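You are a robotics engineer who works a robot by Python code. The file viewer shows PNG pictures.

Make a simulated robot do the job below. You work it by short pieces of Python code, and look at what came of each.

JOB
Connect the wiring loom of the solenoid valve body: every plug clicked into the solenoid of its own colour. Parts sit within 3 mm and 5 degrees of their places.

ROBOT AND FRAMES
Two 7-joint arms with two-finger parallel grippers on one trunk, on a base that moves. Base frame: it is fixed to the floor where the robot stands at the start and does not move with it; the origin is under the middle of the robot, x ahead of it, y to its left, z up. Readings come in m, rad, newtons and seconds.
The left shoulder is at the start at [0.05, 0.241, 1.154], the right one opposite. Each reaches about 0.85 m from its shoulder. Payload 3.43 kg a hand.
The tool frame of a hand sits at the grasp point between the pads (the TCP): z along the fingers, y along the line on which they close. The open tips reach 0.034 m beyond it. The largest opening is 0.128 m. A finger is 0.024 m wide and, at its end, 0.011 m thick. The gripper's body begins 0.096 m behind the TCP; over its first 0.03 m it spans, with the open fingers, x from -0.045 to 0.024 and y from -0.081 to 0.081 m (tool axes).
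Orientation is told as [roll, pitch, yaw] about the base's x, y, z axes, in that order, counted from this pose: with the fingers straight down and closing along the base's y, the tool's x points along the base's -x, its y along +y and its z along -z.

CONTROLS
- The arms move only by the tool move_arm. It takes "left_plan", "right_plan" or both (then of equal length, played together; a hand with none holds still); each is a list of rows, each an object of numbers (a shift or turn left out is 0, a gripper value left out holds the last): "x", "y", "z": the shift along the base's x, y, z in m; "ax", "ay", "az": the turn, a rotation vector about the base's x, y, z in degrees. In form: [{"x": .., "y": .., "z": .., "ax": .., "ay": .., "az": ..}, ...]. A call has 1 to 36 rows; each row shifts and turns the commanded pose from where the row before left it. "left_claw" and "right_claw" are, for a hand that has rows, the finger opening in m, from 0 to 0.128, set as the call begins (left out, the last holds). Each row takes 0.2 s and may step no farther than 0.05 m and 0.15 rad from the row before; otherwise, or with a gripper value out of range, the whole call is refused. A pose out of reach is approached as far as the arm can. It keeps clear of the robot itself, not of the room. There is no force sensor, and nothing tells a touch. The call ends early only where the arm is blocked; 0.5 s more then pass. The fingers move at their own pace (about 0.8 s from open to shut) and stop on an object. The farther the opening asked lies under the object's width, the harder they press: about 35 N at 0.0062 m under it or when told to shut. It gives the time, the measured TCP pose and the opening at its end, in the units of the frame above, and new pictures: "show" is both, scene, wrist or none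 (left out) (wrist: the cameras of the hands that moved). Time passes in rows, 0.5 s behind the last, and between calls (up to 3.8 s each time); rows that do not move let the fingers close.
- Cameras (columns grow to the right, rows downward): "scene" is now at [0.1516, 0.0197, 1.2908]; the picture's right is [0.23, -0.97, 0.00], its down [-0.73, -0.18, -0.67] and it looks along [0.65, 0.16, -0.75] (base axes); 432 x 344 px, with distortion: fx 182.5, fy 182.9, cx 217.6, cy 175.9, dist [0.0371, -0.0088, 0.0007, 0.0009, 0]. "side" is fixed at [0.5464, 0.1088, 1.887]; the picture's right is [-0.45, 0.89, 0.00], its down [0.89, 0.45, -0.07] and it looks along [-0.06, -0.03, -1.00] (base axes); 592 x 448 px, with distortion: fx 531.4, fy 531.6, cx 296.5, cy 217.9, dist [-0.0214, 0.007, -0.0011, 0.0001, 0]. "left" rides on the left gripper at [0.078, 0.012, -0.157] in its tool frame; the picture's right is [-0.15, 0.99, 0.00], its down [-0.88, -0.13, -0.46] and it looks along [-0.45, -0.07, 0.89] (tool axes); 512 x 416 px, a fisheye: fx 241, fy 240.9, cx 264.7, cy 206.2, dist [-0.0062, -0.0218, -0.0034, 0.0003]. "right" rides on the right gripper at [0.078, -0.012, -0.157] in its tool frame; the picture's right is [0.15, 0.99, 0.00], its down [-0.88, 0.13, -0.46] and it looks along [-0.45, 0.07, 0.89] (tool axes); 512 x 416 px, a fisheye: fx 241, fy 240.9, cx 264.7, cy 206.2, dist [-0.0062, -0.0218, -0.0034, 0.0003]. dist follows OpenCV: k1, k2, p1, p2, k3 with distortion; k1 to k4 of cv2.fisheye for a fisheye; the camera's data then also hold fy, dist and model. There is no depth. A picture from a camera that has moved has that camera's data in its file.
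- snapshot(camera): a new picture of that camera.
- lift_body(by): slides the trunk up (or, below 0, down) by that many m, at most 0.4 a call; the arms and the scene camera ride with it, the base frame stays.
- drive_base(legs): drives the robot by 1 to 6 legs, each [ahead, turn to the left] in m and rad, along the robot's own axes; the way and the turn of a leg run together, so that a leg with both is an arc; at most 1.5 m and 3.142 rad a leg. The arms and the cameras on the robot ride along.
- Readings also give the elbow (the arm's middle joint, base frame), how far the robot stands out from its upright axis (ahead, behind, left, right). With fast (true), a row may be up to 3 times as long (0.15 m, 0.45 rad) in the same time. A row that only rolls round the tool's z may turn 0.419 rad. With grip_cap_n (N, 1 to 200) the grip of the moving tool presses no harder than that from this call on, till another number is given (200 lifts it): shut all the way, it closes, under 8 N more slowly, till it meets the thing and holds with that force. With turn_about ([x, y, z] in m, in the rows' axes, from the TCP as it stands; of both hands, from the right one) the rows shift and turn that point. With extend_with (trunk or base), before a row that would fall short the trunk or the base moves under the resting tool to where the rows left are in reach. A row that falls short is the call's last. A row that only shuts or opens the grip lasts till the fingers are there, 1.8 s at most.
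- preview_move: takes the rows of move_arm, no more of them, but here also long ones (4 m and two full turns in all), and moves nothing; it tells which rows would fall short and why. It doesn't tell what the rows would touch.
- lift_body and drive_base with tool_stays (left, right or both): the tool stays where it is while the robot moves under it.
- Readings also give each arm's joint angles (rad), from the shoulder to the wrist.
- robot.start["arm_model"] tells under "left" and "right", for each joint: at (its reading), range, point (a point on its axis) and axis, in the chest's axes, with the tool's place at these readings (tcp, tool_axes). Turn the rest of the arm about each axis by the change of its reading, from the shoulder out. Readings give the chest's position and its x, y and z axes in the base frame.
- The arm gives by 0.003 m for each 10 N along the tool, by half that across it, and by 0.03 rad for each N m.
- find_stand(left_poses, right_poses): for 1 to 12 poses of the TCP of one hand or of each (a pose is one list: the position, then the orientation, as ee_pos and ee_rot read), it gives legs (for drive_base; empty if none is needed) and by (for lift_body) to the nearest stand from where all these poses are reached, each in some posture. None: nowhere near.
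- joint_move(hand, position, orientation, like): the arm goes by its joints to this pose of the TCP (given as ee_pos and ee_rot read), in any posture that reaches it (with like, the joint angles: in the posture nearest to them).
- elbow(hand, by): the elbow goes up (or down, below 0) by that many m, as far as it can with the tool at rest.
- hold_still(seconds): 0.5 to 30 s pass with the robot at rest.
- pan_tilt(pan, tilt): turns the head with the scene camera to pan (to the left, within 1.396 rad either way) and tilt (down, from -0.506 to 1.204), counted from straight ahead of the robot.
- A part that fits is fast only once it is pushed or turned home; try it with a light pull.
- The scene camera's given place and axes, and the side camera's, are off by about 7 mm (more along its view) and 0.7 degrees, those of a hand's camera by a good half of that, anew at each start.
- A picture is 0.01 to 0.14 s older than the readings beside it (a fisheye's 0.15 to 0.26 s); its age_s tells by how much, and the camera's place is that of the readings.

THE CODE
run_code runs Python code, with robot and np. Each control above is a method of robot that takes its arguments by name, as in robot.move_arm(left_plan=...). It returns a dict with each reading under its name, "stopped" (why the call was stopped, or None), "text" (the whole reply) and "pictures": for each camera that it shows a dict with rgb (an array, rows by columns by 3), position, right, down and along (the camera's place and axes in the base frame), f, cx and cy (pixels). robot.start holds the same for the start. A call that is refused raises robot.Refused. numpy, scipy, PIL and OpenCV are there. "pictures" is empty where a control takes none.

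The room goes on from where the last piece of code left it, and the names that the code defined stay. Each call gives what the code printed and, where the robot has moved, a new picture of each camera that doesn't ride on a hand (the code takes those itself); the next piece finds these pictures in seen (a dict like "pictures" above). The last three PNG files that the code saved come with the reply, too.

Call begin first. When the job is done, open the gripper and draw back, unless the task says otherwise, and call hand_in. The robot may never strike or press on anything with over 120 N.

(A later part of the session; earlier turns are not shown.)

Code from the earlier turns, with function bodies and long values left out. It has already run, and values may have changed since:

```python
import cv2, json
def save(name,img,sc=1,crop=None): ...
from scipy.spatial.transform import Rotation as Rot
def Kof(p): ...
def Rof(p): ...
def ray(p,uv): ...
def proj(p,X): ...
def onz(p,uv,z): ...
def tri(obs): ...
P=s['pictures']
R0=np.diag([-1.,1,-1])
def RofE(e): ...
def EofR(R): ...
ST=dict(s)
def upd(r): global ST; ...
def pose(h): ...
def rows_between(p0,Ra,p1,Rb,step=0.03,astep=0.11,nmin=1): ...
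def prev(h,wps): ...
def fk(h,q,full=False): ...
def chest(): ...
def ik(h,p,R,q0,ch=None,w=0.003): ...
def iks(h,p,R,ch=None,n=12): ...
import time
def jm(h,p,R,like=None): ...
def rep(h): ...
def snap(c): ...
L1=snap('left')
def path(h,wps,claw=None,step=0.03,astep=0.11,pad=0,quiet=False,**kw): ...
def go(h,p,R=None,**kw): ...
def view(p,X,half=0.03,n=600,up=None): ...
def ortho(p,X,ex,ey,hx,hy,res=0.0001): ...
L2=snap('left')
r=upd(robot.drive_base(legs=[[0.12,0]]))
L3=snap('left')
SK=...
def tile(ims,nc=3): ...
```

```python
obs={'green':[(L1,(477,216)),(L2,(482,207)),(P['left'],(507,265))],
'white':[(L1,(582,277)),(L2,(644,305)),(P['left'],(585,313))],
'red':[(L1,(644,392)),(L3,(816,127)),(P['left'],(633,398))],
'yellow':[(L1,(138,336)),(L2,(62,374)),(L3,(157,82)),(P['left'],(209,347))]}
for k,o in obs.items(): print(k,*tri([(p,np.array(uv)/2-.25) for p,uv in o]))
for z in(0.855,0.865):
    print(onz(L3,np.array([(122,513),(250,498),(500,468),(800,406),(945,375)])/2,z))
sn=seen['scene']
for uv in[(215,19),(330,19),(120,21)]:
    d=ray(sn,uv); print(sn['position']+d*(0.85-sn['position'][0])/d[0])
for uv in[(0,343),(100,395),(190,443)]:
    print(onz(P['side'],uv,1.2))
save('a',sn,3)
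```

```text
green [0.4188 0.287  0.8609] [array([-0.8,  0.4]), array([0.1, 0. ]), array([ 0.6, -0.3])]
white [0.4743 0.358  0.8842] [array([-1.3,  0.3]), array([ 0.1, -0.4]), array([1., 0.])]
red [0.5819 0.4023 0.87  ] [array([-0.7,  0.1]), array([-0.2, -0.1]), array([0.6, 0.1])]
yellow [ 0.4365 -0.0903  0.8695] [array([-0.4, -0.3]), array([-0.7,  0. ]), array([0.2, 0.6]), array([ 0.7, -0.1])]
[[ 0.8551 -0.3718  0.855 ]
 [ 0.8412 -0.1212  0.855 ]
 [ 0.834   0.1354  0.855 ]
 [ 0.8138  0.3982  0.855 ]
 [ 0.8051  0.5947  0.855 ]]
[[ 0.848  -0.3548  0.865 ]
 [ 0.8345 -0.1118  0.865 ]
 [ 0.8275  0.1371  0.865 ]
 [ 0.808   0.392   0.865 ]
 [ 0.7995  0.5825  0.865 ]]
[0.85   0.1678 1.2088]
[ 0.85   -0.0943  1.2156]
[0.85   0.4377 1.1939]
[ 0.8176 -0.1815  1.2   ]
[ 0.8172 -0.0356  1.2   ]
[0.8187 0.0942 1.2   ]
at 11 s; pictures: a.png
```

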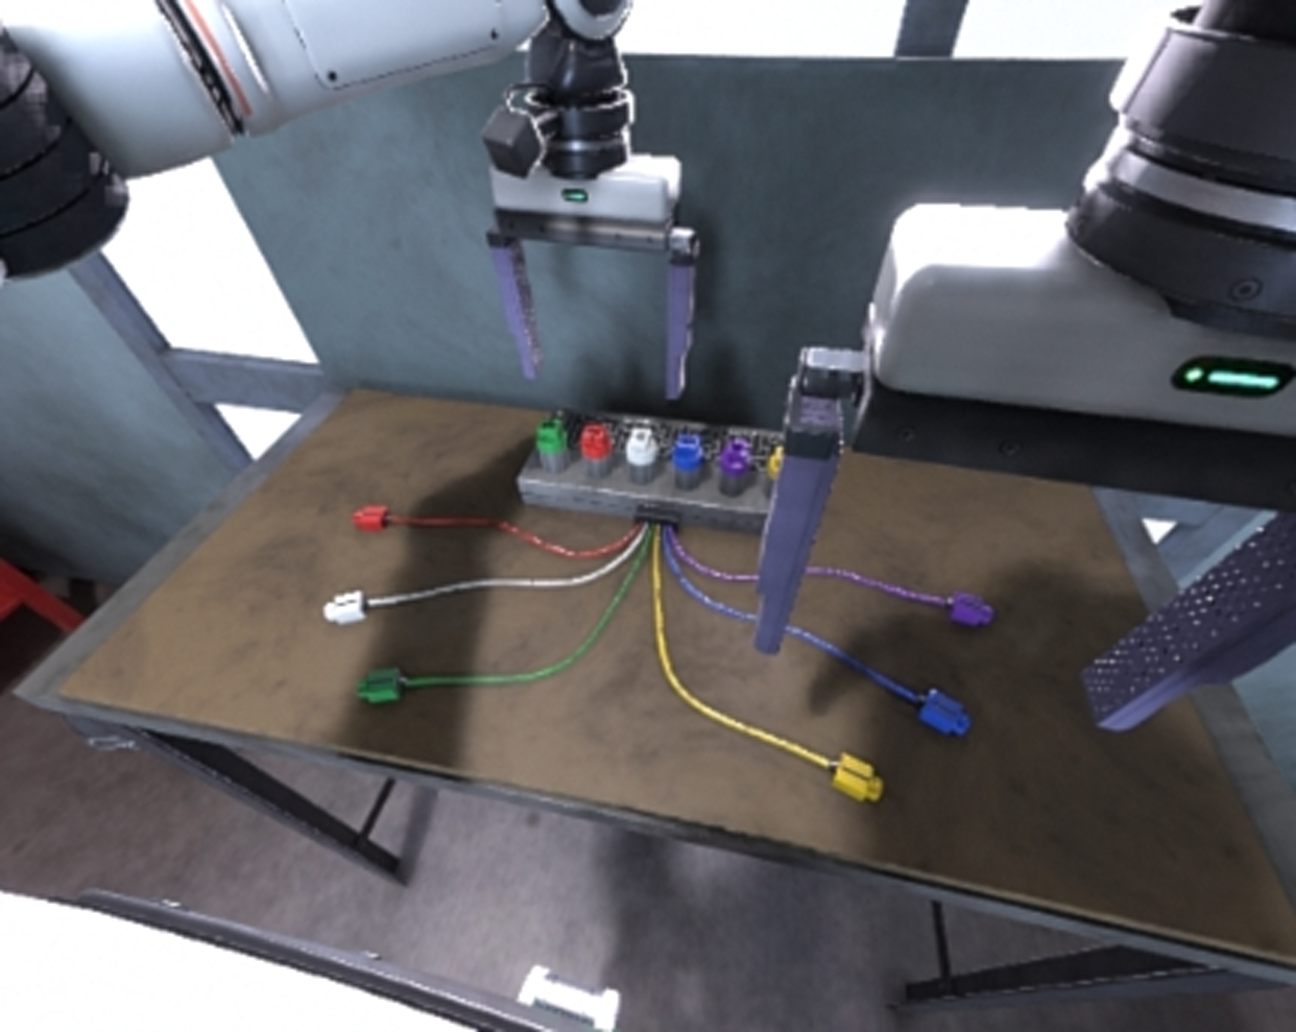

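```python
Z=np.array([0,0,1.])
def unit(v): v=np.array(v,float); return v/np.linalg.norm(v)
def toolR(n,u,a,sg=1):
    a=np.radians(a); z=np.sin(a)*n-np.cos(a)*u; x=sg*(np.cos(a)*n+np.sin(a)*u); return np.array([x,np.cross(z,x),z]).T
def hd(d): return np.array([np.cos(np.radians(d)),np.sin(np.radians(d)),0])
PL={'red':([0.580,0.400,0.872],104),'white':([0.476,0.357,0.872],118),'green':([0.419,0.287,0.872],113),
    'yellow':([0.435,-0.089,0.872],-112),'blue':([0.499,-0.154,0.872],-118),'purple':([0.604,-0.186,0.872],-92)}
KEY={'green':2.6,'red':182.6,'white':92.6,'blue':2.6,'purple':-87.4,'yellow':182.6}
def chain(h,poses,ch,N=5):
    best=[]
    for q,m in iks(h,*poses[0],ch,n=8):
        ok=True; mm=m; qs=[q]
        for (p0,Ra),(p1,Rb) in zip(poses[:-1],poses[1:]):
            rv=Rot.from_matrix(Rb@Ra.T).as_rotvec()
            for t in np.arange(1,N+1)/N:
                q,e,m=ik(h,p0+(p1-p0)*t,Rot.from_rotvec(rv*t).as_matrix()@Ra,q,ch); mm=min(mm,m)
                if e>0.003: ok=False;break
            qs.append(q)
            if not ok:break
        if ok: best.append((round(mm,2),qs[0].round(2),qs[-1].round(2)))
    return sorted(best,key=lambda b:-b[0])
for ch in ([0.12,0,1.157],[0.12,0.11,1.157],[0.12,0.11,1.22]):
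  print(ch)
  for k,h in(('white','left'),('red','left'),('purple','right'),('yellow','right')):
    c,d=PL[k]; Ra=toolR(hd(d),Z,48); Rb=toolR(-Z,hd(KEY[k]),48)
    b=chain(h,[(c-0.025*Ra[:,2],Ra),(np.array(SK[k])+[0,0,0.03]-0.025*Rb[:,2],Rb)],(np.array(ch),np.eye(3)))
    print(' ',k,b[:2])
```

```text
[0.12, 0, 1.157]
  white [(np.float64(0.19), array([ 1.82,  0.58, -2.28,  1.78,  1.69, -1.82,  0.  ]), array([ 1.35,  0.75, -1.12,  1.35,  1.94, -1.4 , -0.97]))]
  red [(np.float64(0.2), array([ 1.75,  0.57, -2.2 ,  1.51,  1.41, -1.81, -0.43]), array([ 1.68,  0.81, -1.61,  2.11,  0.93, -1.41,  1.4 ]))]
  purple [(np.float64(0.19), array([ 1.72, -0.02, -2.2 ,  1.25, -1.5 ,  1.82,  2.77]), array([ 1.63,  0.38, -1.59,  1.19, -0.95,  1.11,  2.2 ]))]
  yellow [(np.float64(0.12), array([ 1.69, -0.16, -2.07,  1.43,  2.03, -1.88,  0.3 ]), array([ 1.77,  0.29, -1.71,  1.82,  1.  , -1.41,  1.57])), (np.float64(0.1), array([ 1.67, -0.15, -2.04,  1.43, -1.14,  1.91, -2.83]), array([ 1.89,  0.26, -1.84,  1.82, -2.06,  1.3 , -1.5 ]))]
[0.12, 0.11, 1.157]
  white [(np.float64(0.2), array([ 1.79,  0.26, -2.22,  1.65,  1.9 , -1.8 ,  0.14]), array([ 1.36,  0.53, -1.14,  1.36,  1.82, -1.3 , -0.77]))]
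  red [(np.float64(0.19), array([ 1.75,  0.27, -2.22,  1.41,  1.63, -1.82, -0.29]), array([ 1.8 ,  0.44, -1.73,  1.95,  1.  , -1.44,  1.63]))]
  purple [(np.float64(0.24), array([ 1.77,  0.29, -2.23,  1.49, -1.65,  1.77,  2.73]), array([ 1.61,  0.62, -1.56,  1.26, -0.92,  1.23,  2.06]))]
  yellow [(np.float64(0.24), array([ 1.8 ,  0.13, -2.19,  1.76,  1.96, -1.77,  0.27]), array([ 1.69,  0.65, -1.63,  2.03,  0.94, -1.39,  1.4 ])), (np.float64(0.15), array([ 1.76,  0.16, -2.15,  1.76, -1.21,  1.81, -2.85]), array([ 1.82,  0.64, -1.78,  2.03, -2.15,  1.3 , -1.67]))]
[0.12, 0.11, 1.22]
  white [(np.float64(0.23), array([ 1.61,  0.26, -2.2 ,  1.55,  1.77, -1.78,  0.15]), array([ 1.22,  0.52, -1.12,  1.36,  1.74, -1.24, -0.83]))]
  red [(np.float64(0.21), array([ 1.57,  0.26, -2.17,  1.31,  1.49, -1.8 , -0.28]), array([ 1.58,  0.44, -1.71,  1.94,  0.79, -1.46,  1.64]))]
  purple [(np.float64(0.24), array([ 1.57,  0.29, -2.15,  1.39, -1.81,  1.76,  2.75]), array([ 1.46,  0.62, -1.51,  1.25, -1.  ,  1.17,  2.01]))]
  yellow [(np.float64(0.25), array([ 1.61,  0.12, -2.19,  1.67,  1.81, -1.76,  0.29]), array([ 1.46,  0.65, -1.58,  2.02,  0.74, -1.39,  1.41])), (np.float64(0.16), array([ 1.59,  0.13, -2.17,  1.67, -1.35,  1.77, -2.85]), array([ 1.66,  0.63, -1.81,  2.02, -2.33,  1.27, -1.61]))]
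at 11 s; pictures: none, as the robot has not moved
```

```python
path('left',[([0.66,0.20,1.08],R0),([0.45,0.28,1.08],R0)])
r=upd(robot.drive_base(legs=[[-0.10,-0.35],[-0.05,0]])); print(ST['robot x, y, heading'])
r=upd(robot.drive_base(legs=[[0,0.8]])); print(ST['robot x, y, heading'])
```

```text
left [0.4495, 0.2824, 1.0813] [-0.001, -0.008, 0.003] w 0.1279 q [2.091, 1.178, -1.567, 2.157, 2.011, -1.848, 1.044] t 13.7
  err mm [-0.5  2.4  1.3] deg [-0.0566 -0.4585  0.1717]
[-0.0246, 0.0338, -0.343]
[-0.0253, 0.0336, 0.452]
at 19 s; pictures: scene, side
```

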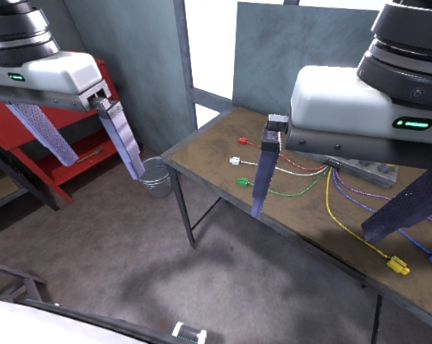

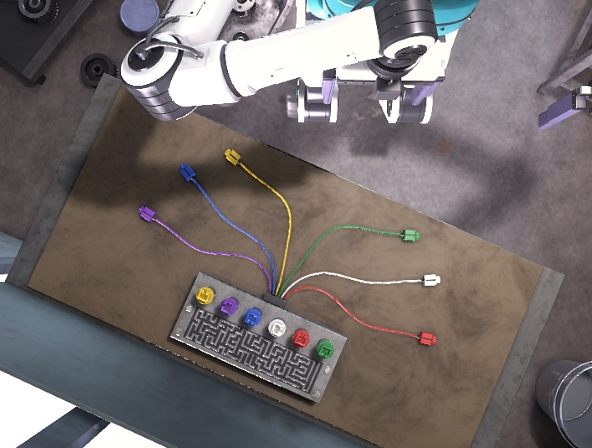

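```python
r=upd(robot.drive_base(legs=[[0.15,0],[0,-0.41]])); print(r['text'])
```

```text
clock: 21.4
left_ee_pos: [0.4285, 0.3941, 1.0818]
left_ee_rot: [0.0, -0.007, 0.038]
left_width: 0.1279
left_joint angles: [2.089, 1.173, -1.566, 2.154, 2.012, -1.852, 1.042]
left_elbow: [0.257, 0.6257, 1.2259]
right_ee_pos: [0.4087, 0.0449, 1.0949]
right_ee_rot: [0.0, 0.002, 0.039]
right_width: 0.128
right_joint angles: [1.824, 0.421, -1.201, 2.056, -1.127, 1.862, -1.395]
right_elbow: [0.4512, -0.2385, 1.234]
trunk travel left (down, up): [-0.328, 0.074]
robot x, y, heading: [0.106, 0.0978, 0.041]
stands out: [0.393, 0.28, 0.58, 0.414]
chest position: [0.1097, 0.0983, 1.1565]
chest axes: [[0.9992, 0.0403, 0.0], [-0.0403, 0.9992, 0.0001], [0.0, -0.0001, 1.0]]
head pan, tilt: [0.237, 0.843]
at 21 s; pictures: scene, side
```

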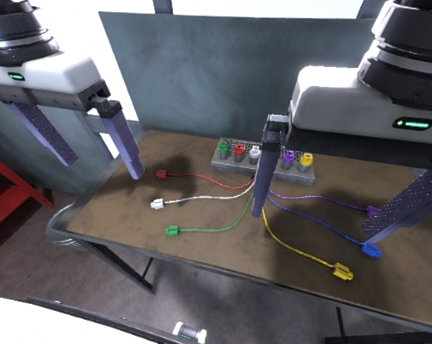

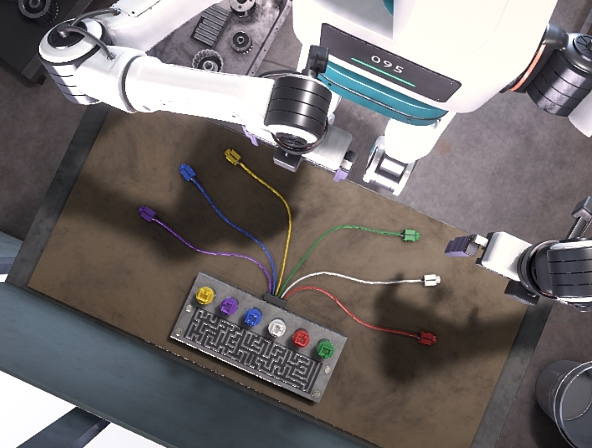

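```python
VIEWS=[]
def look(h,store=True):
    r=upd(robot.snapshot(camera=h)); p=dict(r['pictures'][h]); p['h']=h
    p['tcp'],p['Rt']=pose(h); p['w']=ST[h+'_width']
    if store: VIEWS.append(p)
    return p
go('right',[0.45,-0.20,1.08],R0)
def E(r,p,y): return RofE(np.radians([r,p,y]))
for p,e in(([0.60,0.30,1.06],(0,-10,0)),([0.70,0.22,1.03],(0,0,2)),([0.735,0.22,1.02],(0,0,2)),([0.735,0.21,0.965],(0,0,2)),([0.735,0.12,0.965],(0,0,2))):
    go('left',p,E(*e),pad=2); v=look('left')
    print('cam in tool',v['Rt'].T@(v['position']-v['tcp']),Rot.from_matrix(v['Rt'].T@Rof(v)).as_rotvec())
save('a',VIEWS[-1],2)
save('b',tile([view(VIEWS[-2 if i<2 else -1],SK[k],0.022,450) for i,k in enumerate(SK)]))
```

```text
right [0.4474, -0.2014, 1.0785] [0.001, -0.001, 0.0] w 0.128 q [1.845, 1.264, -1.3, 2.15, -1.189, 1.957, -2.128] t 23.7
  err mm [-2.6 -1.4 -1.5] deg [ 0.0573 -0.0573  0.    ]
left [0.599, 0.3011, 1.0598] [0.001, -0.171, -0.001] w 0.1279 q [1.925, 0.695, -1.618, 1.696, 1.723, -1.618, 0.958] t 25.7
  err mm [-1.   1.1 -0.2] deg [ 0.0565  0.2024 -0.0474]
cam in tool [ 0.0771  0.011  -0.1566] [-0.3499 -0.4068  1.6827]
left [0.6994, 0.2188, 1.029] [0.002, -0.001, 0.035] w 0.1279 q [1.799, 0.15, -1.653, 0.833, 1.768, -1.688, 0.679] t 27.4
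  err mm [-0.6 -1.2 -1. ] deg [ 0.1165 -0.0533  0.0054]
cam in tool [ 0.0784  0.0116 -0.1582] [-0.3489 -0.4082  1.6822]
left [0.7342, 0.2178, 1.02] [0.0, 0.0, 0.035] w 0.1279 q [1.756, -0.056, -1.658, 0.386, 1.731, -1.705, 0.44] t 28.4
  err mm [-0.8 -2.2  0. ] deg [0.     0.     0.0054]
cam in tool [ 0.0782  0.0129 -0.1573] [-0.3484 -0.4058  1.6822]
left [0.7358, 0.2097, 0.9664] [0.002, -0.001, 0.035] w 0.1279 q [1.665, -0.04, -1.653, 0.454, 1.688, -1.616, 0.489] t 29.2
  err mm [ 0.8 -0.3  1.4] deg [ 0.1165 -0.0533  0.0054]
cam in tool [ 0.0773  0.0117 -0.1568] [-0.3488 -0.4076  1.681 ]
left [0.7344, 0.1663, 0.9658] [0.0, -0.001, 0.035] w 0.1279 q [1.658, -0.253, -1.686, 0.159, 1.717, -1.63, 0.407] t 30.2
  err mm [-0.6 46.3  0.8] deg [ 0.002  -0.0573  0.0054]
cam in tool [ 0.0779  0.0117 -0.1579] [-0.3535 -0.4083  1.6825]
at 30 s; pictures: scene, side, a.png, b.png
```

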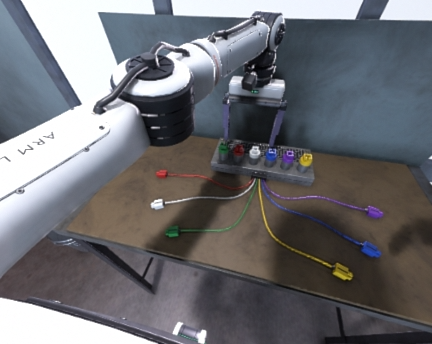

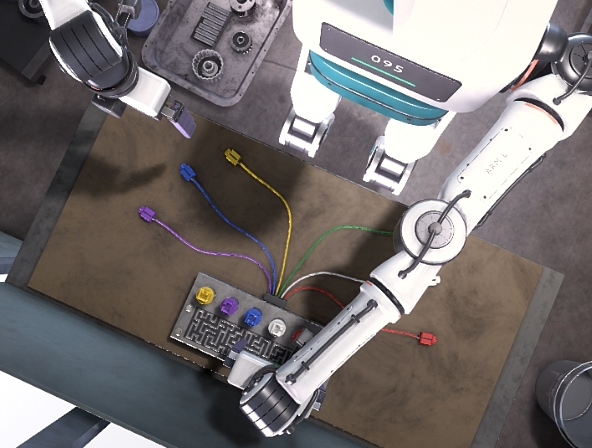

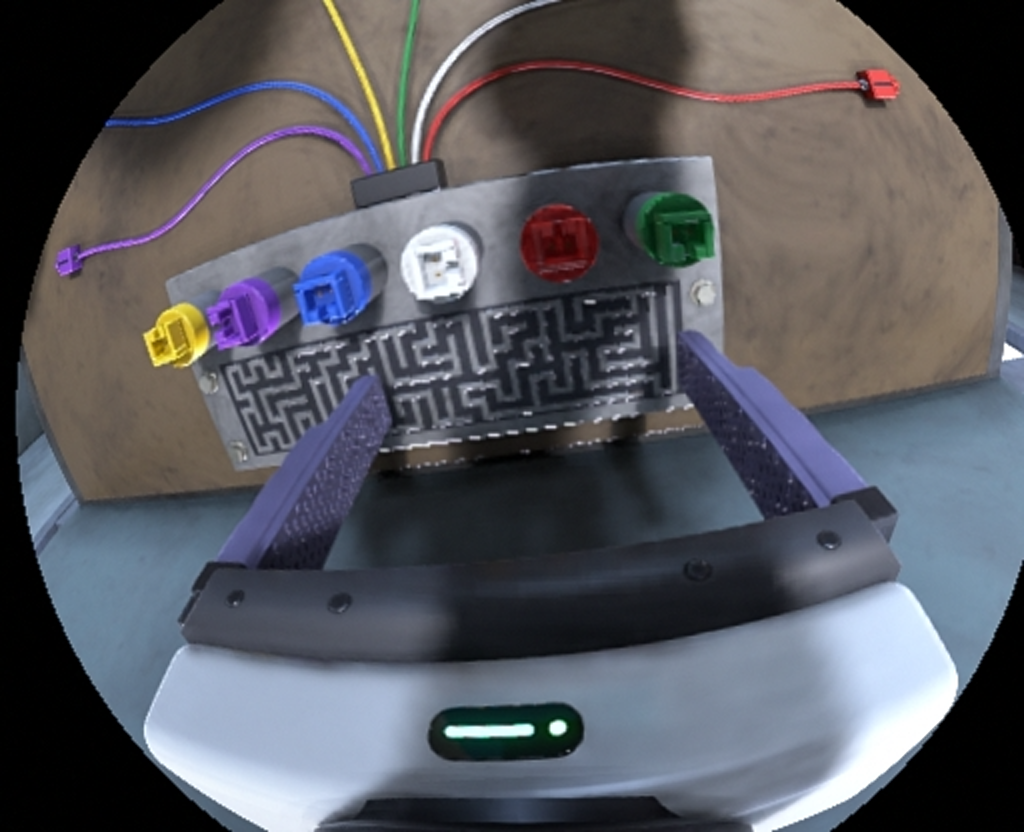

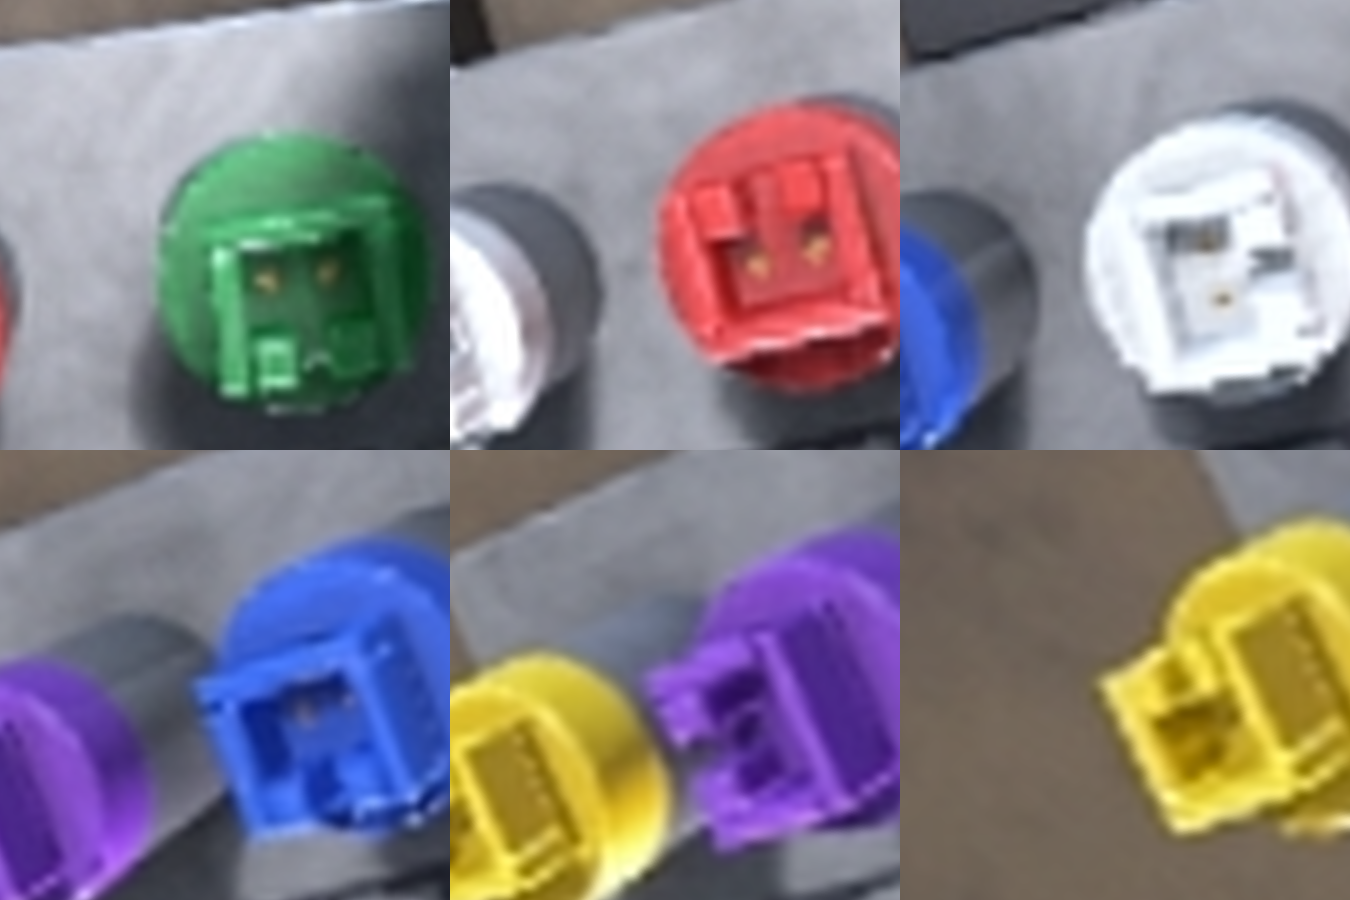

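```python
go('left',[0.72,0.17,1.02],E(0,-15,0),pad=1); look('left')
for p,e in(([0.74,0.13,0.975],(0,-28,0)),([0.74,0.20,0.975],(0,-28,0)),([0.70,0.20,1.03],(0,-28,0)),([0.68,0.15,1.03],(-20,-15,-40)),([0.67,0.18,1.03],(-25,0,-80)),([0.66,0.16,1.03],(10,-20,35)),([0.58,0.22,1.03],(0,-45,0))):
    go('left',p,E(*e),pad=2); v=look('left')
save('a',tile([v['rgb'] for v in VIEWS[5:]],3))
save('b',tile([view(VIEWS[7 if i<2 else 6],SK[k],0.022,450) for i,k in enumerate(SK)]))
```

```text
left [0.7203, 0.1708, 1.0203] [-0.004, -0.263, 0.002] w 0.1279 q [1.819, 0.166, -1.705, 1.079, 1.63, -1.433, 0.873] t 31.6
  err mm [0.3 0.8 0.3] deg [-0.2213 -0.069   0.0551]
left [0.7395, 0.1298, 0.9756] [0.002, -0.489, -0.002] w 0.1279 q [1.758, 0.122, -1.791, 1.208, 1.375, -1.216, 1.114] t 32.7
  err mm [-0.5 -0.2  0.6] deg [ 0.1012 -0.0177 -0.0608]
left [0.7408, 0.1984, 0.9716] [0.002, -0.488, -0.004] w 0.1279 q [1.78, 0.314, -1.813, 1.347, 1.379, -1.18, 1.061] t 33.8
  err mm [ 0.8 -1.6 -3.4] deg [ 0.1013  0.0395 -0.1754]
left [0.7017, 0.2005, 1.0307] [0.002, -0.488, -0.002] w 0.1279 q [1.895, 0.389, -1.77, 1.522, 1.435, -1.288, 1.127] t 34.9
  err mm [1.7 0.5 0.7] deg [ 0.1012  0.0396 -0.0608]
left [0.6768, 0.1507, 1.0311] [-0.36, -0.263, -0.689] w 0.1279 q [1.691, 0.298, -1.489, 1.03, 1.967, -1.47, -0.026] t 37.3
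  err mm [-3.2  0.7  1.1] deg [-0.5092  0.3339  0.3607]
left [0.673, 0.17, 1.0307] [-0.377, -0.095, -1.122] w 0.1279 q [1.726, -0.178, -1.515, 0.11, 1.892, -1.944, -0.801] t 38.7
  err mm [  3.  -10.    0.7] deg [-4.151  -4.9176 15.8592]
left [0.6597, 0.157, 1.031] [0.174, -0.352, 0.611] w 0.1279 q [1.943, -0.047, -1.873, 1.066, 1.709, -1.679, 1.634] t 43.2
  err mm [-0.3 -3.   1. ] deg [ 0.0729 -0.1542 -0.0028]
left [0.5811, 0.2209, 1.0301] [0.0, -0.783, -0.004] w 0.1279 q [2.149, 0.569, -1.993, 2.271, 1.072, -1.264, 1.782] t 45.3
  err mm [1.1 0.9 0.1] deg [ 0.0003  0.1374 -0.2292]
at 45 s; pictures: scene, side, a.png, b.png
```

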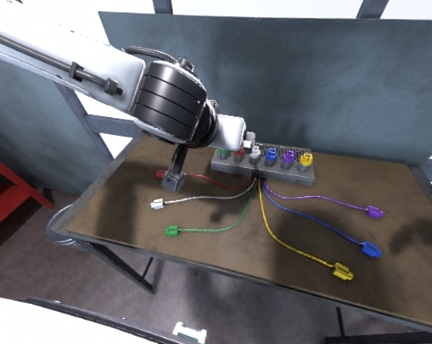

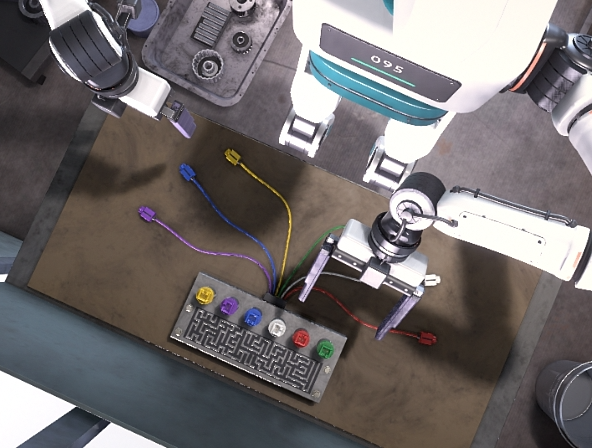

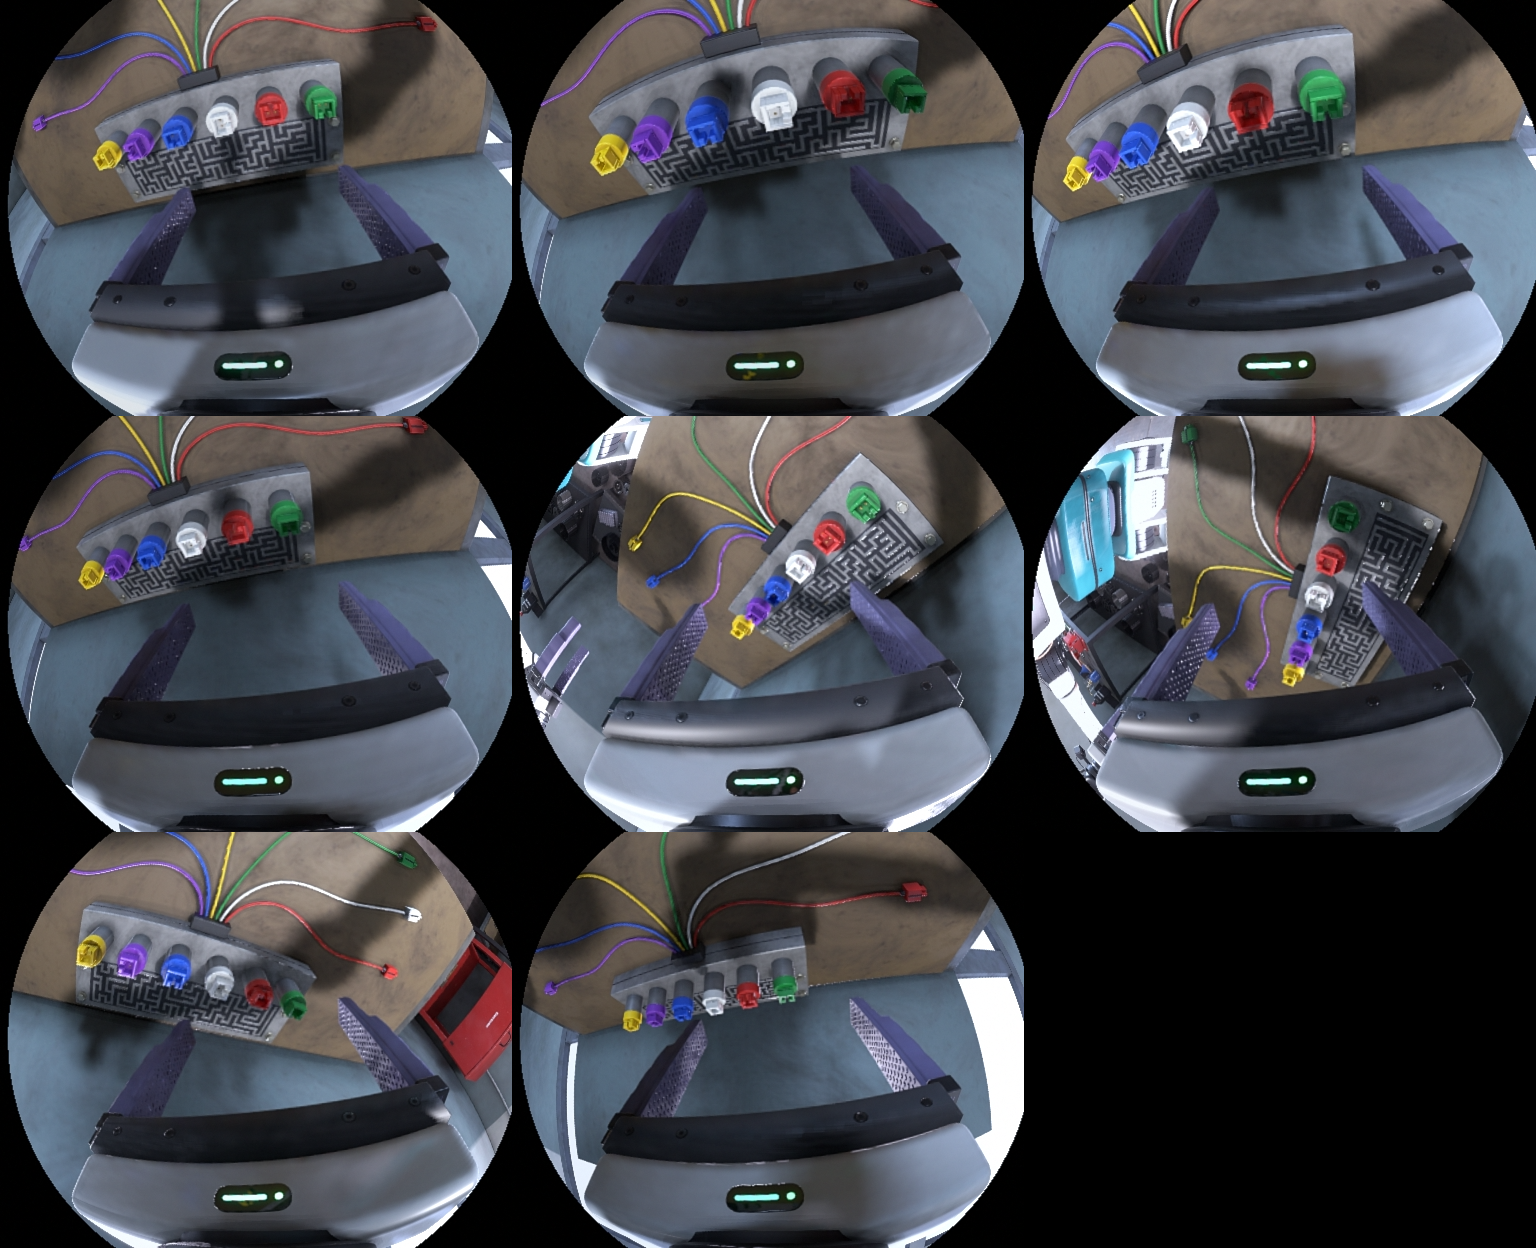

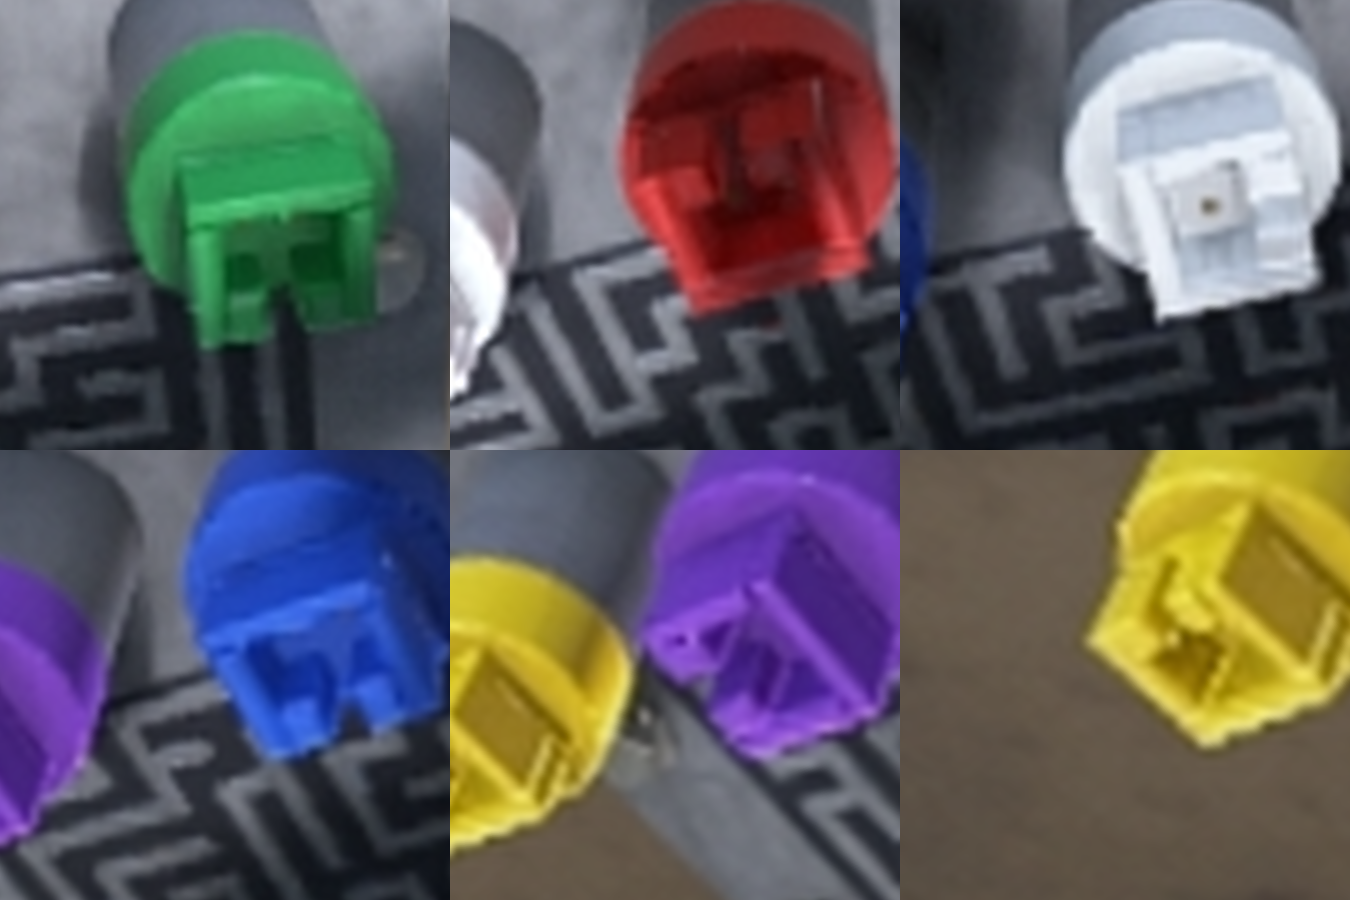

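```python
go('left',[0.48,0.40,1.02],E(0,-10,0),pad=2); look('left')
for p,e in(([0.58,-0.06,1.05],(0,-10,0)),([0.70,0.0,1.03],(0,-5,0)),([0.735,0.0,1.02],(0,-5,0)),([0.735,0.0,0.965],(0,-5,0)),([0.74,0.06,0.965],(0,-10,0)),([0.74,0.08,0.975],(0,-28,0)),([0.74,0.01,0.975],(0,-28,0)),([0.70,0.0,1.03],(0,-28,0)),([0.68,0.06,1.03],(20,-15,40)),([0.65,0.02,1.03],(15,-20,70)),([0.66,0.04,1.03],(-10,-20,-30)),([0.58,0.0,1.03],(0,-45,0))):
    go('right',p,E(*e),pad=2); v=look('right')
print(len(VIEWS))
save('a',tile([v['rgb'] for v in VIEWS[14:]],4))
save('b',tile([view(VIEWS[18 if i<4 else 17],SK[k],0.022,450) for i,k in enumerate(SK)]))
```

```text
left [0.4763, 0.4005, 1.0193] [0.003, -0.173, 0.004] w 0.1279 q [2.307, 1.192, -2.047, 2.218, 1.766, -1.492, 0.932] t 47.5
  err mm [-3.7  0.5 -0.7] deg [0.1691 0.0882 0.2589]
right [0.5819, -0.0597, 1.0494] [-0.004, -0.174, -0.002] w 0.128 q [1.785, 0.728, -1.428, 1.838, -1.501, 1.737, -1.983] t 49.4
  err mm [ 1.9  0.3 -0.6] deg [-0.2257  0.0308 -0.1543]
right [0.7016, 0.0008, 1.031] [0.004, -0.088, 0.006] w 0.128 q [1.733, 0.314, -1.478, 1.091, -1.56, 1.705, -2.327] t 51.1
  err mm [1.6 0.8 1. ] deg [ 0.2284 -0.0413  0.3638]
right [0.7347, -0.0009, 1.0184] [-0.002, -0.085, -0.003] w 0.128 q [1.719, 0.213, -1.497, 0.855, -1.587, 1.679, -2.456] t 52.3
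  err mm [-0.3 -0.9 -1.6] deg [-0.114   0.13   -0.1817]
right [0.7353, 0.0017, 0.9662] [-0.002, -0.085, -0.003] w 0.128 q [1.635, 0.229, -1.525, 0.901, -1.62, 1.593, -2.428] t 53.2
  err mm [0.3 1.7 1.2] deg [-0.114   0.13   -0.1817]
right [0.7398, 0.0587, 0.9663] [0.006, -0.176, 0.0] w 0.128 q [1.637, 0.124, -1.538, 0.897, -1.67, 1.518, -2.328] t 54.1
  err mm [-0.2 -1.3  1.3] deg [ 0.3385 -0.0841  0.0599]
right [0.7405, 0.0802, 0.9753] [-0.006, -0.493, 0.003] w 0.128 q [1.665, 0.227, -1.623, 1.293, -1.923, 1.358, -1.988] t 55.2
  err mm [0.5 0.2 0.3] deg [-0.3028 -0.2473  0.0098]
right [0.739, 0.0111, 0.9736] [0.001, -0.486, -0.002] w 0.128 q [1.686, 0.429, -1.656, 1.442, -1.894, 1.311, -2.033] t 56.4
  err mm [-1.   1.1 -1.4] deg [ 0.0508  0.1542 -0.0878]
right [0.6993, -0.001, 1.0305] [0.001, -0.489, 0.001] w 0.128 q [1.791, 0.518, -1.602, 1.616, -1.822, 1.433, -1.984] t 57.6
  err mm [-0.7 -1.   0.5] deg [ 0.0506 -0.0176  0.0842]
right [0.68, 0.0564, 1.0274] [0.333, -0.266, 0.665] w 0.128 q [1.436, 0.344, -1.002, 1.173, -1.606, 1.689, -3.009] t 60.0
  err mm [ 0.  -3.6 -2.6] deg [-0.5385 -0.7468 -2.1384]
right [0.6797, 0.0564, 1.0279] [0.332, -0.265, 0.661] w 0.128 q [1.438, 0.344, -1.004, 1.173, -1.606, 1.689, -3.007] t 60.3
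  err mm [29.7 36.4 -2.1] deg [ -1.6542   6.007  -30.8803]
right [0.6615, 0.0397, 1.0306] [-0.174, -0.347, -0.525] w 0.128 q [1.822, 0.131, -1.651, 1.232, -1.655, 1.812, -1.501] t 63.4
  err mm [ 1.5 -0.3  0.6] deg [ 0.0841  0.0881 -0.0699]
right [0.5793, 0.0005, 1.0293] [0.0, -0.787, 0.0] w 0.128 q [1.878, 0.635, -1.723, 2.307, -2.147, 1.548, -1.398] t 65.5
  err mm [-0.7  0.5 -0.7] deg [ 0.     -0.0918  0.    ]
26
at 66 s; pictures: scene, side, b.png
```

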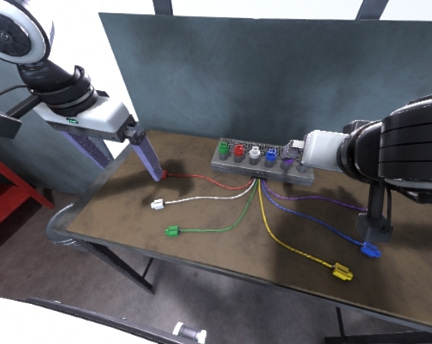

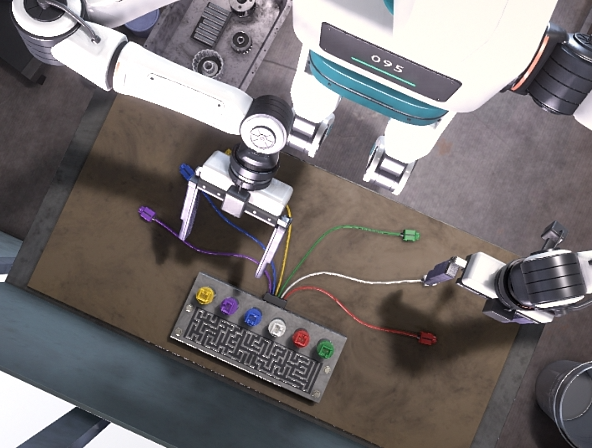

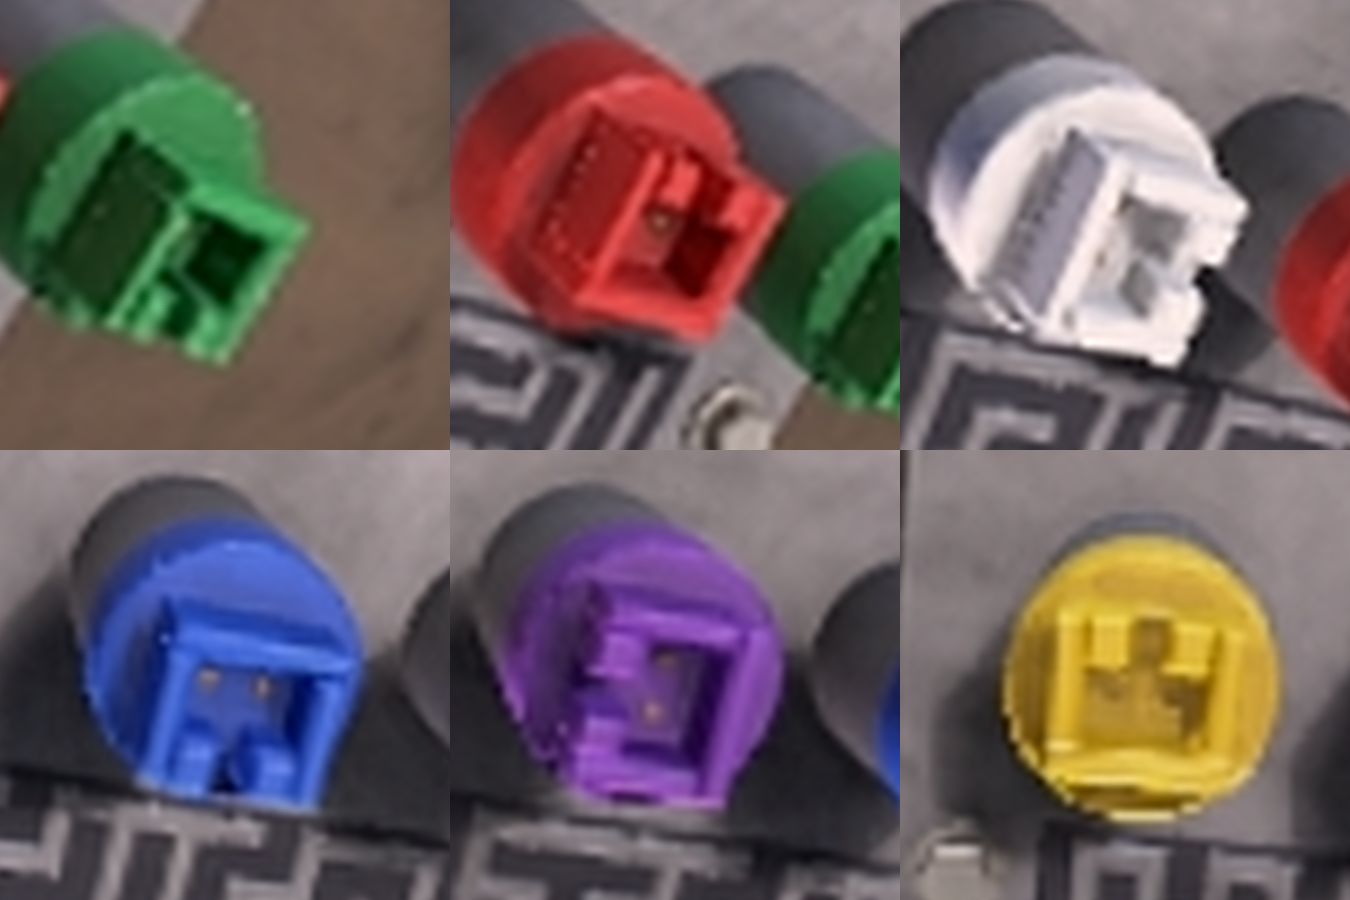

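```python
ALL=[dict(L1,h='left'),dict(L2,h='left'),dict(L3,h='left'),dict(P['right'],h='right'),dict(P['left'],h='left')]+VIEWS[:]
def gmask(h):
    m=np.full((416,512),255,np.uint8)
    yy,xx=np.mgrid[:416,:512]; m[np.hypot(xx-264.7,yy-206.2)>245]=0
    poly=np.array([(0,416),(85,290),(105,278),(150,210),(185,182),(200,200),(170,280),(260,272),(378,254),(335,195),(335,160),(385,180),(420,240),(455,250),(512,416)],float)
    if h=='right': poly[:,0]=2*264.7-poly[:,0]; poly[:,1]-=3
    cv2.fillPoly(m,[poly.astype(np.int32)],0)
    return cv2.erode(m,np.ones((7,7),np.uint8))
GM={h:gmask(h) for h in('left','right')}
def orth2(p,x0,x1,y0,y1,z,res):
    gx=np.arange(x0,x1,res);gy=np.arange(y0,y1,res)
    G=np.stack([np.repeat(gx[:,None],len(gy),1),np.repeat(gy[None],len(gx),0),np.full((len(gx),len(gy)),z)],-1)
    uv=proj(p,G.reshape(-1,3)).reshape(len(gx),len(gy),2).astype(np.float32)
    im=cv2.remap(p['rgb'],uv[...,0],uv[...,1],cv2.INTER_CUBIC); m=cv2.remap(GM[p['h']],uv[...,0],uv[...,1],cv2.INTER_NEAREST)
    m[((G-p['position'])@p['along'])/np.linalg.norm(G-p['position'],axis=-1)<0.5]=0
    return im,m
ims=[]
for i in(2,7,8,11,16,20,22,23,25):
    im,m=orth2(ALL[i],0.6,0.82,-0.07,0.30,0.90,0.0008); im[m==0]//=3; ims.append(im)
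save('a',tile(ims,3))
```

```text
at 66 s; pictures: a.png
```

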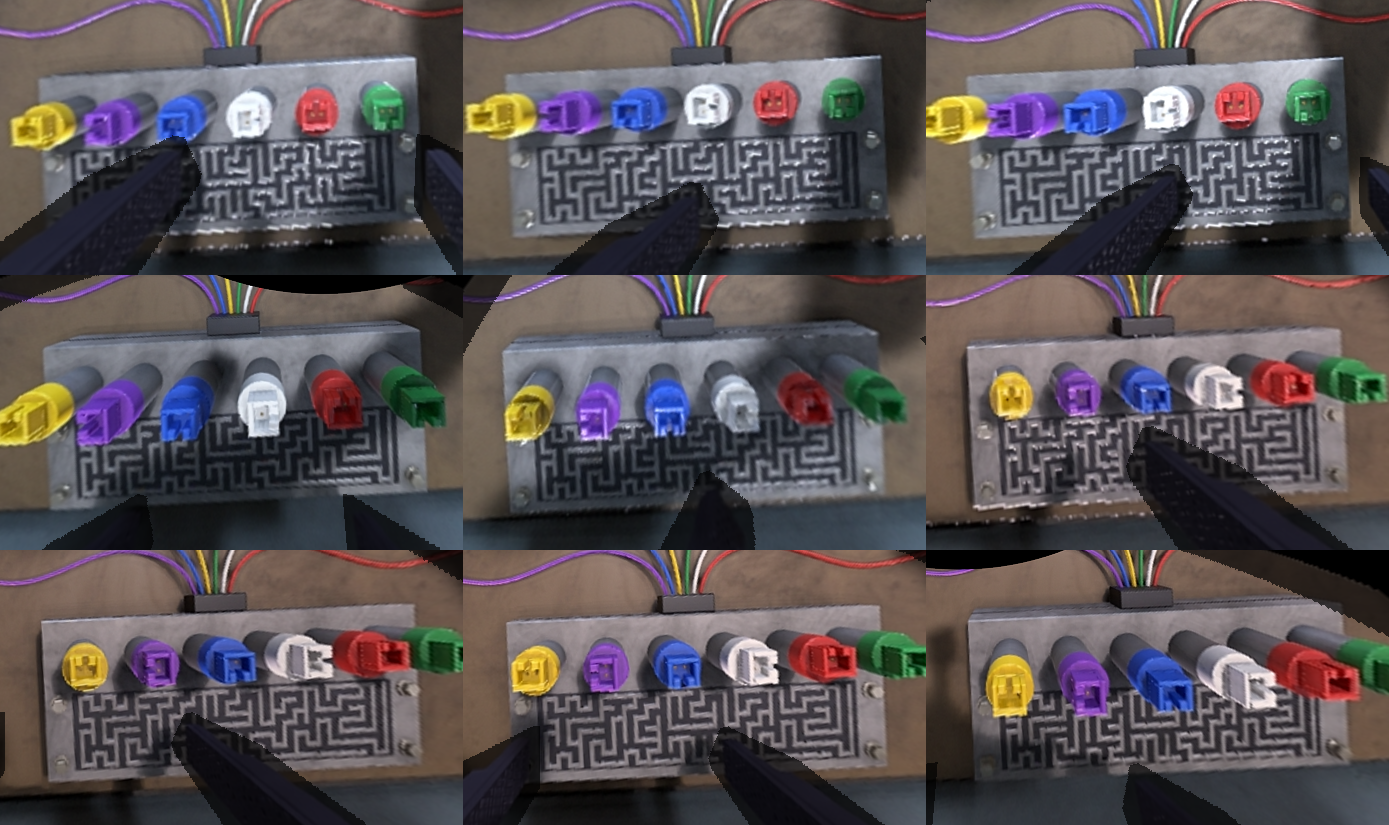

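```python
def hp(im,s1,s2):
    g=np.log(im.astype(np.float32).mean(2)+8); return cv2.GaussianBlur(g,(0,0),s1)-cv2.GaussianBlur(g,(0,0),s2)
def match_plane(views,box,z,res,hw,sr,pts,s1,s2,thr,badf):
    O=[]
    for p in views:
        im,m=orth2(p,*box,z,res); bad=(m==0)|badf(im)
        O.append((hp(im,s1,s2),bad))
    tracks=[]
    for X in pts:
        i=int(round((X[0]-box[0])/res));j=int(round((X[1]-box[2])/res)); X=np.array([box[0]+i*res,box[2]+j*res,z])
        if i-hw-sr<0 or j-hw-sr<0 or i+hw+sr>=O[0][0].shape[0] or j+hw+sr>=O[0][0].shape[1]: continue
        ok=[k for k in range(len(views)) if O[k][1][i-hw:i+hw+1,j-hw:j+hw+1].mean()<0.01]
        if len(ok)<3: continue
        q=lambda k:(views[k]['position'][2]-z)/np.linalg.norm(views[k]['position']-X)**2
        ok.sort(key=lambda k:-q(k)); k0=ok[min(1,len(ok)-1)]
        T=O[k0][0][i-hw:i+hw+1,j-hw:j+hw+1]; tr=[]
        for k in ok:
            c=cv2.matchTemplate(O[k][0][i-hw-sr:i+hw+sr+1,j-hw-sr:j+hw+sr+1],T,cv2.TM_CCOEFF_NORMED)
            a,b=np.unravel_index(c.argmax(),c.shape)
            if c[a,b]<thr or a in(0,2*sr) or b in(0,2*sr): continue
            da=0.5*(c[a-1,b]-c[a+1,b])/(c[a-1,b]-2*c[a,b]+c[a+1,b]); db=0.5*(c[a,b-1]-c[a,b+1])/(c[a,b-1]-2*c[a,b]+c[a,b+1])
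            tr.append((k,proj(views[k],X+[(a+da-sr)*res,(b+db-sr)*res,0])))
        if len(tr)>=3: tracks.append((X,tr))
    return tracks
def satbad(im):
    f=im.astype(np.float32); return cv2.dilate((((f.max(2)-f.min(2))/(f.max(2)+10))>0.45).astype(np.uint8),np.ones((3,3)))>0
def tabbad(im):
    f=im.astype(np.float32)+4; s_=f.sum(2); r=f[...,0]/s_; g=f[...,1]/s_; b=f[...,2]/s_
    return cv2.dilate(((r<0.335)|(r>0.47)|(b>0.335)|(g>0.37)|(b<0.2)|(s_>560)).astype(np.uint8),np.ones((3,3)))>0
def get_tracks(views,zm,zt,sr=14):
    t1=match_plane(views,(0.66,0.80,-0.07,0.30),zm,0.0005,22,sr,[(x,y) for y in np.arange(-0.005,0.245,0.016) for x in np.array([0.712,0.728,0.744,0.758])-0.045*(y-0.11)],2.0,12,0.6,satbad)
    t2=match_plane(views,(0.36,0.82,-0.38,0.58),zt,0.001,20,sr,[(x,y) for y in np.arange(-0.33,0.55,0.03) for x in np.arange(0.41,0.79,0.03)],1.5,8,0.6,tabbad)
    return t1,t2
t1,t2=get_tracks(ALL,0.90,0.863)
print(len(t1),len(t2),np.bincount([k for X,tr in t1 for k,_ in tr]),np.bincount([k for X,tr in t2 for k,_ in tr]))
```

```text
54 157 [ 0  0 26  0  0  8 25 41 36 30 43 36 35 33 38 34 31  2  0  8 33 43 33 38 30 35 34 38 38 32] [59 44 62 27 65 53 65 59 41 40 45 15 16 38 36 16 30 49 60 76 65 55 31 32 18 13 31 47 47 30 45]
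at 66 s; pictures: none, as the robot has not moved
```

```python
from scipy.sparse import lil_matrix
def corr(p,d):
    "d: 3 shift (m) + 3 rot, in the camera's axes"
    R=Rof(p); q=dict(p); q['position']=np.array(p['position'])+R@d[:3]; R=R@Rot.from_rotvec(d[3:]).as_matrix()
    q['right'],q['down'],q['along']=R.T; return q
def BA(views,t1,t2,zm,zt):
    tr=t1+t2; nV=len(views); nP=len(tr); isM=np.arange(nP)<len(t1)
    ob=[[] for v in views]
    for j,(X,t) in enumerate(tr):
        for k,uv in t: ob[k].append((j,*uv))
    ob=[np.array(o).reshape(-1,3) for o in ob]
    x0=np.r_[np.zeros(12),zm,zt,np.zeros(6*nV),np.array([X[:2] for X,t in tr]).ravel()]
    def cams(x): return [corr(corr(v,x[:6] if v['h']=='left' else x[6:12]),x[14+6*k:20+6*k]) for k,v in enumerate(views)]
    def f(x):
        X=np.c_[x[14+6*nV:].reshape(-1,2),np.where(isM,x[12],x[13])]; out=[]
        for c,o in zip(cams(x),ob):
            e=((proj(c,X[o[:,0].astype(int)])-o[:,1:])/0.3).ravel()
            out.append(np.sign(e)*np.sqrt(2*np.log1p(e*e/2)))
        out.append((x[14:14+6*nV].reshape(-1,6)/np.r_[[0.0006]*3,[0.002]*3]).ravel())
        out.append((x[:12].reshape(-1,6)/np.r_[[0.004]*3,[0.008]*3]).ravel())
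        return np.concatenate(out)
    m=len(f(x0)); S=lil_matrix((m,len(x0)),dtype=int); r=0
    for k,o in enumerate(ob):
        for j in o[:,0].astype(int):
            S[r:r+2,:14]=1;S[r:r+2,14+6*k:20+6*k]=1;S[r:r+2,14+6*nV+2*j:16+6*nV+2*j]=1; r+=2
    for i in range(6*nV): S[r+i,14+i]=1
    for i in range(12): S[r+6*nV+i,i]=1
    from scipy.optimize._numdiff import approx_derivative,group_columns
    gr=group_columns(S); x=x0.copy(); lam=1e-3; F=f(x)
    for it in range(40):
        J=approx_derivative(f,x,method='2-point',abs_step=1e-7,sparsity=(S,gr)).toarray(); H=J.T@J
        for _ in range(8):
            dx=-np.linalg.solve(H+lam*np.diag(np.diag(H)),J.T@F); F2=f(x+dx)
            if F2@F2<F@F: lam/=5;break
            lam*=5
        dd=F@F-F2@F2; x=x+dx;F=F2
        if dd<0.02 and it>8: break
    sd_=np.sqrt(np.diag(np.linalg.inv(H)))
    print(it,'cost',F@F/m,'\nL',x[:6]*1e3,'\nR',x[6:12]*1e3,'\nz',x[12:14],'\nsd',sd_[:14]*1e3,'\nview rms',x[14:14+6*nV].reshape(-1,6).std(0)*1e3)
    return x,cams(x)
t=time.time(); xb,CAMS=BA(ALL,t1,t2,0.90,0.863); print(time.time()-t)
```

```text
25 cost 0.4163206453468006 
L [-0.398  -2.8992  0.7958 -2.673   4.4992  0.9279] 
R [ 0.7823  1.0727  1.9731 -0.6165  2.5071 -2.1995] 
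z [0.8988 0.8618] 
sd [0.3984 0.501  0.4366 0.7324 0.7867 0.8214 0.414  0.5328 0.4359 0.8587 0.8813 0.8454 0.5642 0.5836] 
view rms [0.6522 0.5159 0.4782 1.4932 1.2044 1.6955]
9.683796882629395
at 66 s; pictures: none, as the robot has not moved
```

```python
HE={'left':xb[:6].copy(),'right':xb[6:12].copy()}; ZT=xb[13]; ZM=xb[12]
VY=2.6
def stack(k,z,cams=None,half=0.018,res=0.0001,maxang=42,maxd=0.26):
    X=np.r_[SK[k][:2],z]; acc=[]
    for c in cams or CAMS:
        d=c['position']-X
        if np.linalg.norm(d)<maxd and np.degrees(np.arccos(d[2]/np.linalg.norm(d)))<maxang:
            uv=proj(c,X)
            if 0<uv[1]<415 and GM[c['h']][int(uv[1]),int(uv[0])]:
                im=ortho(c,X,hd(VY+90),hd(VY),half,half,res).astype(np.float32); acc.append(im)
    return np.clip(np.mean(acc,0),0,255).astype(np.uint8),len(acc)
save('a',tile([stack(k,z)[0] for k in('blue','yellow','red') for z in(0.951,0.954,0.957,0.960)],4))
```

```text
at 66 s; pictures: a.png
```

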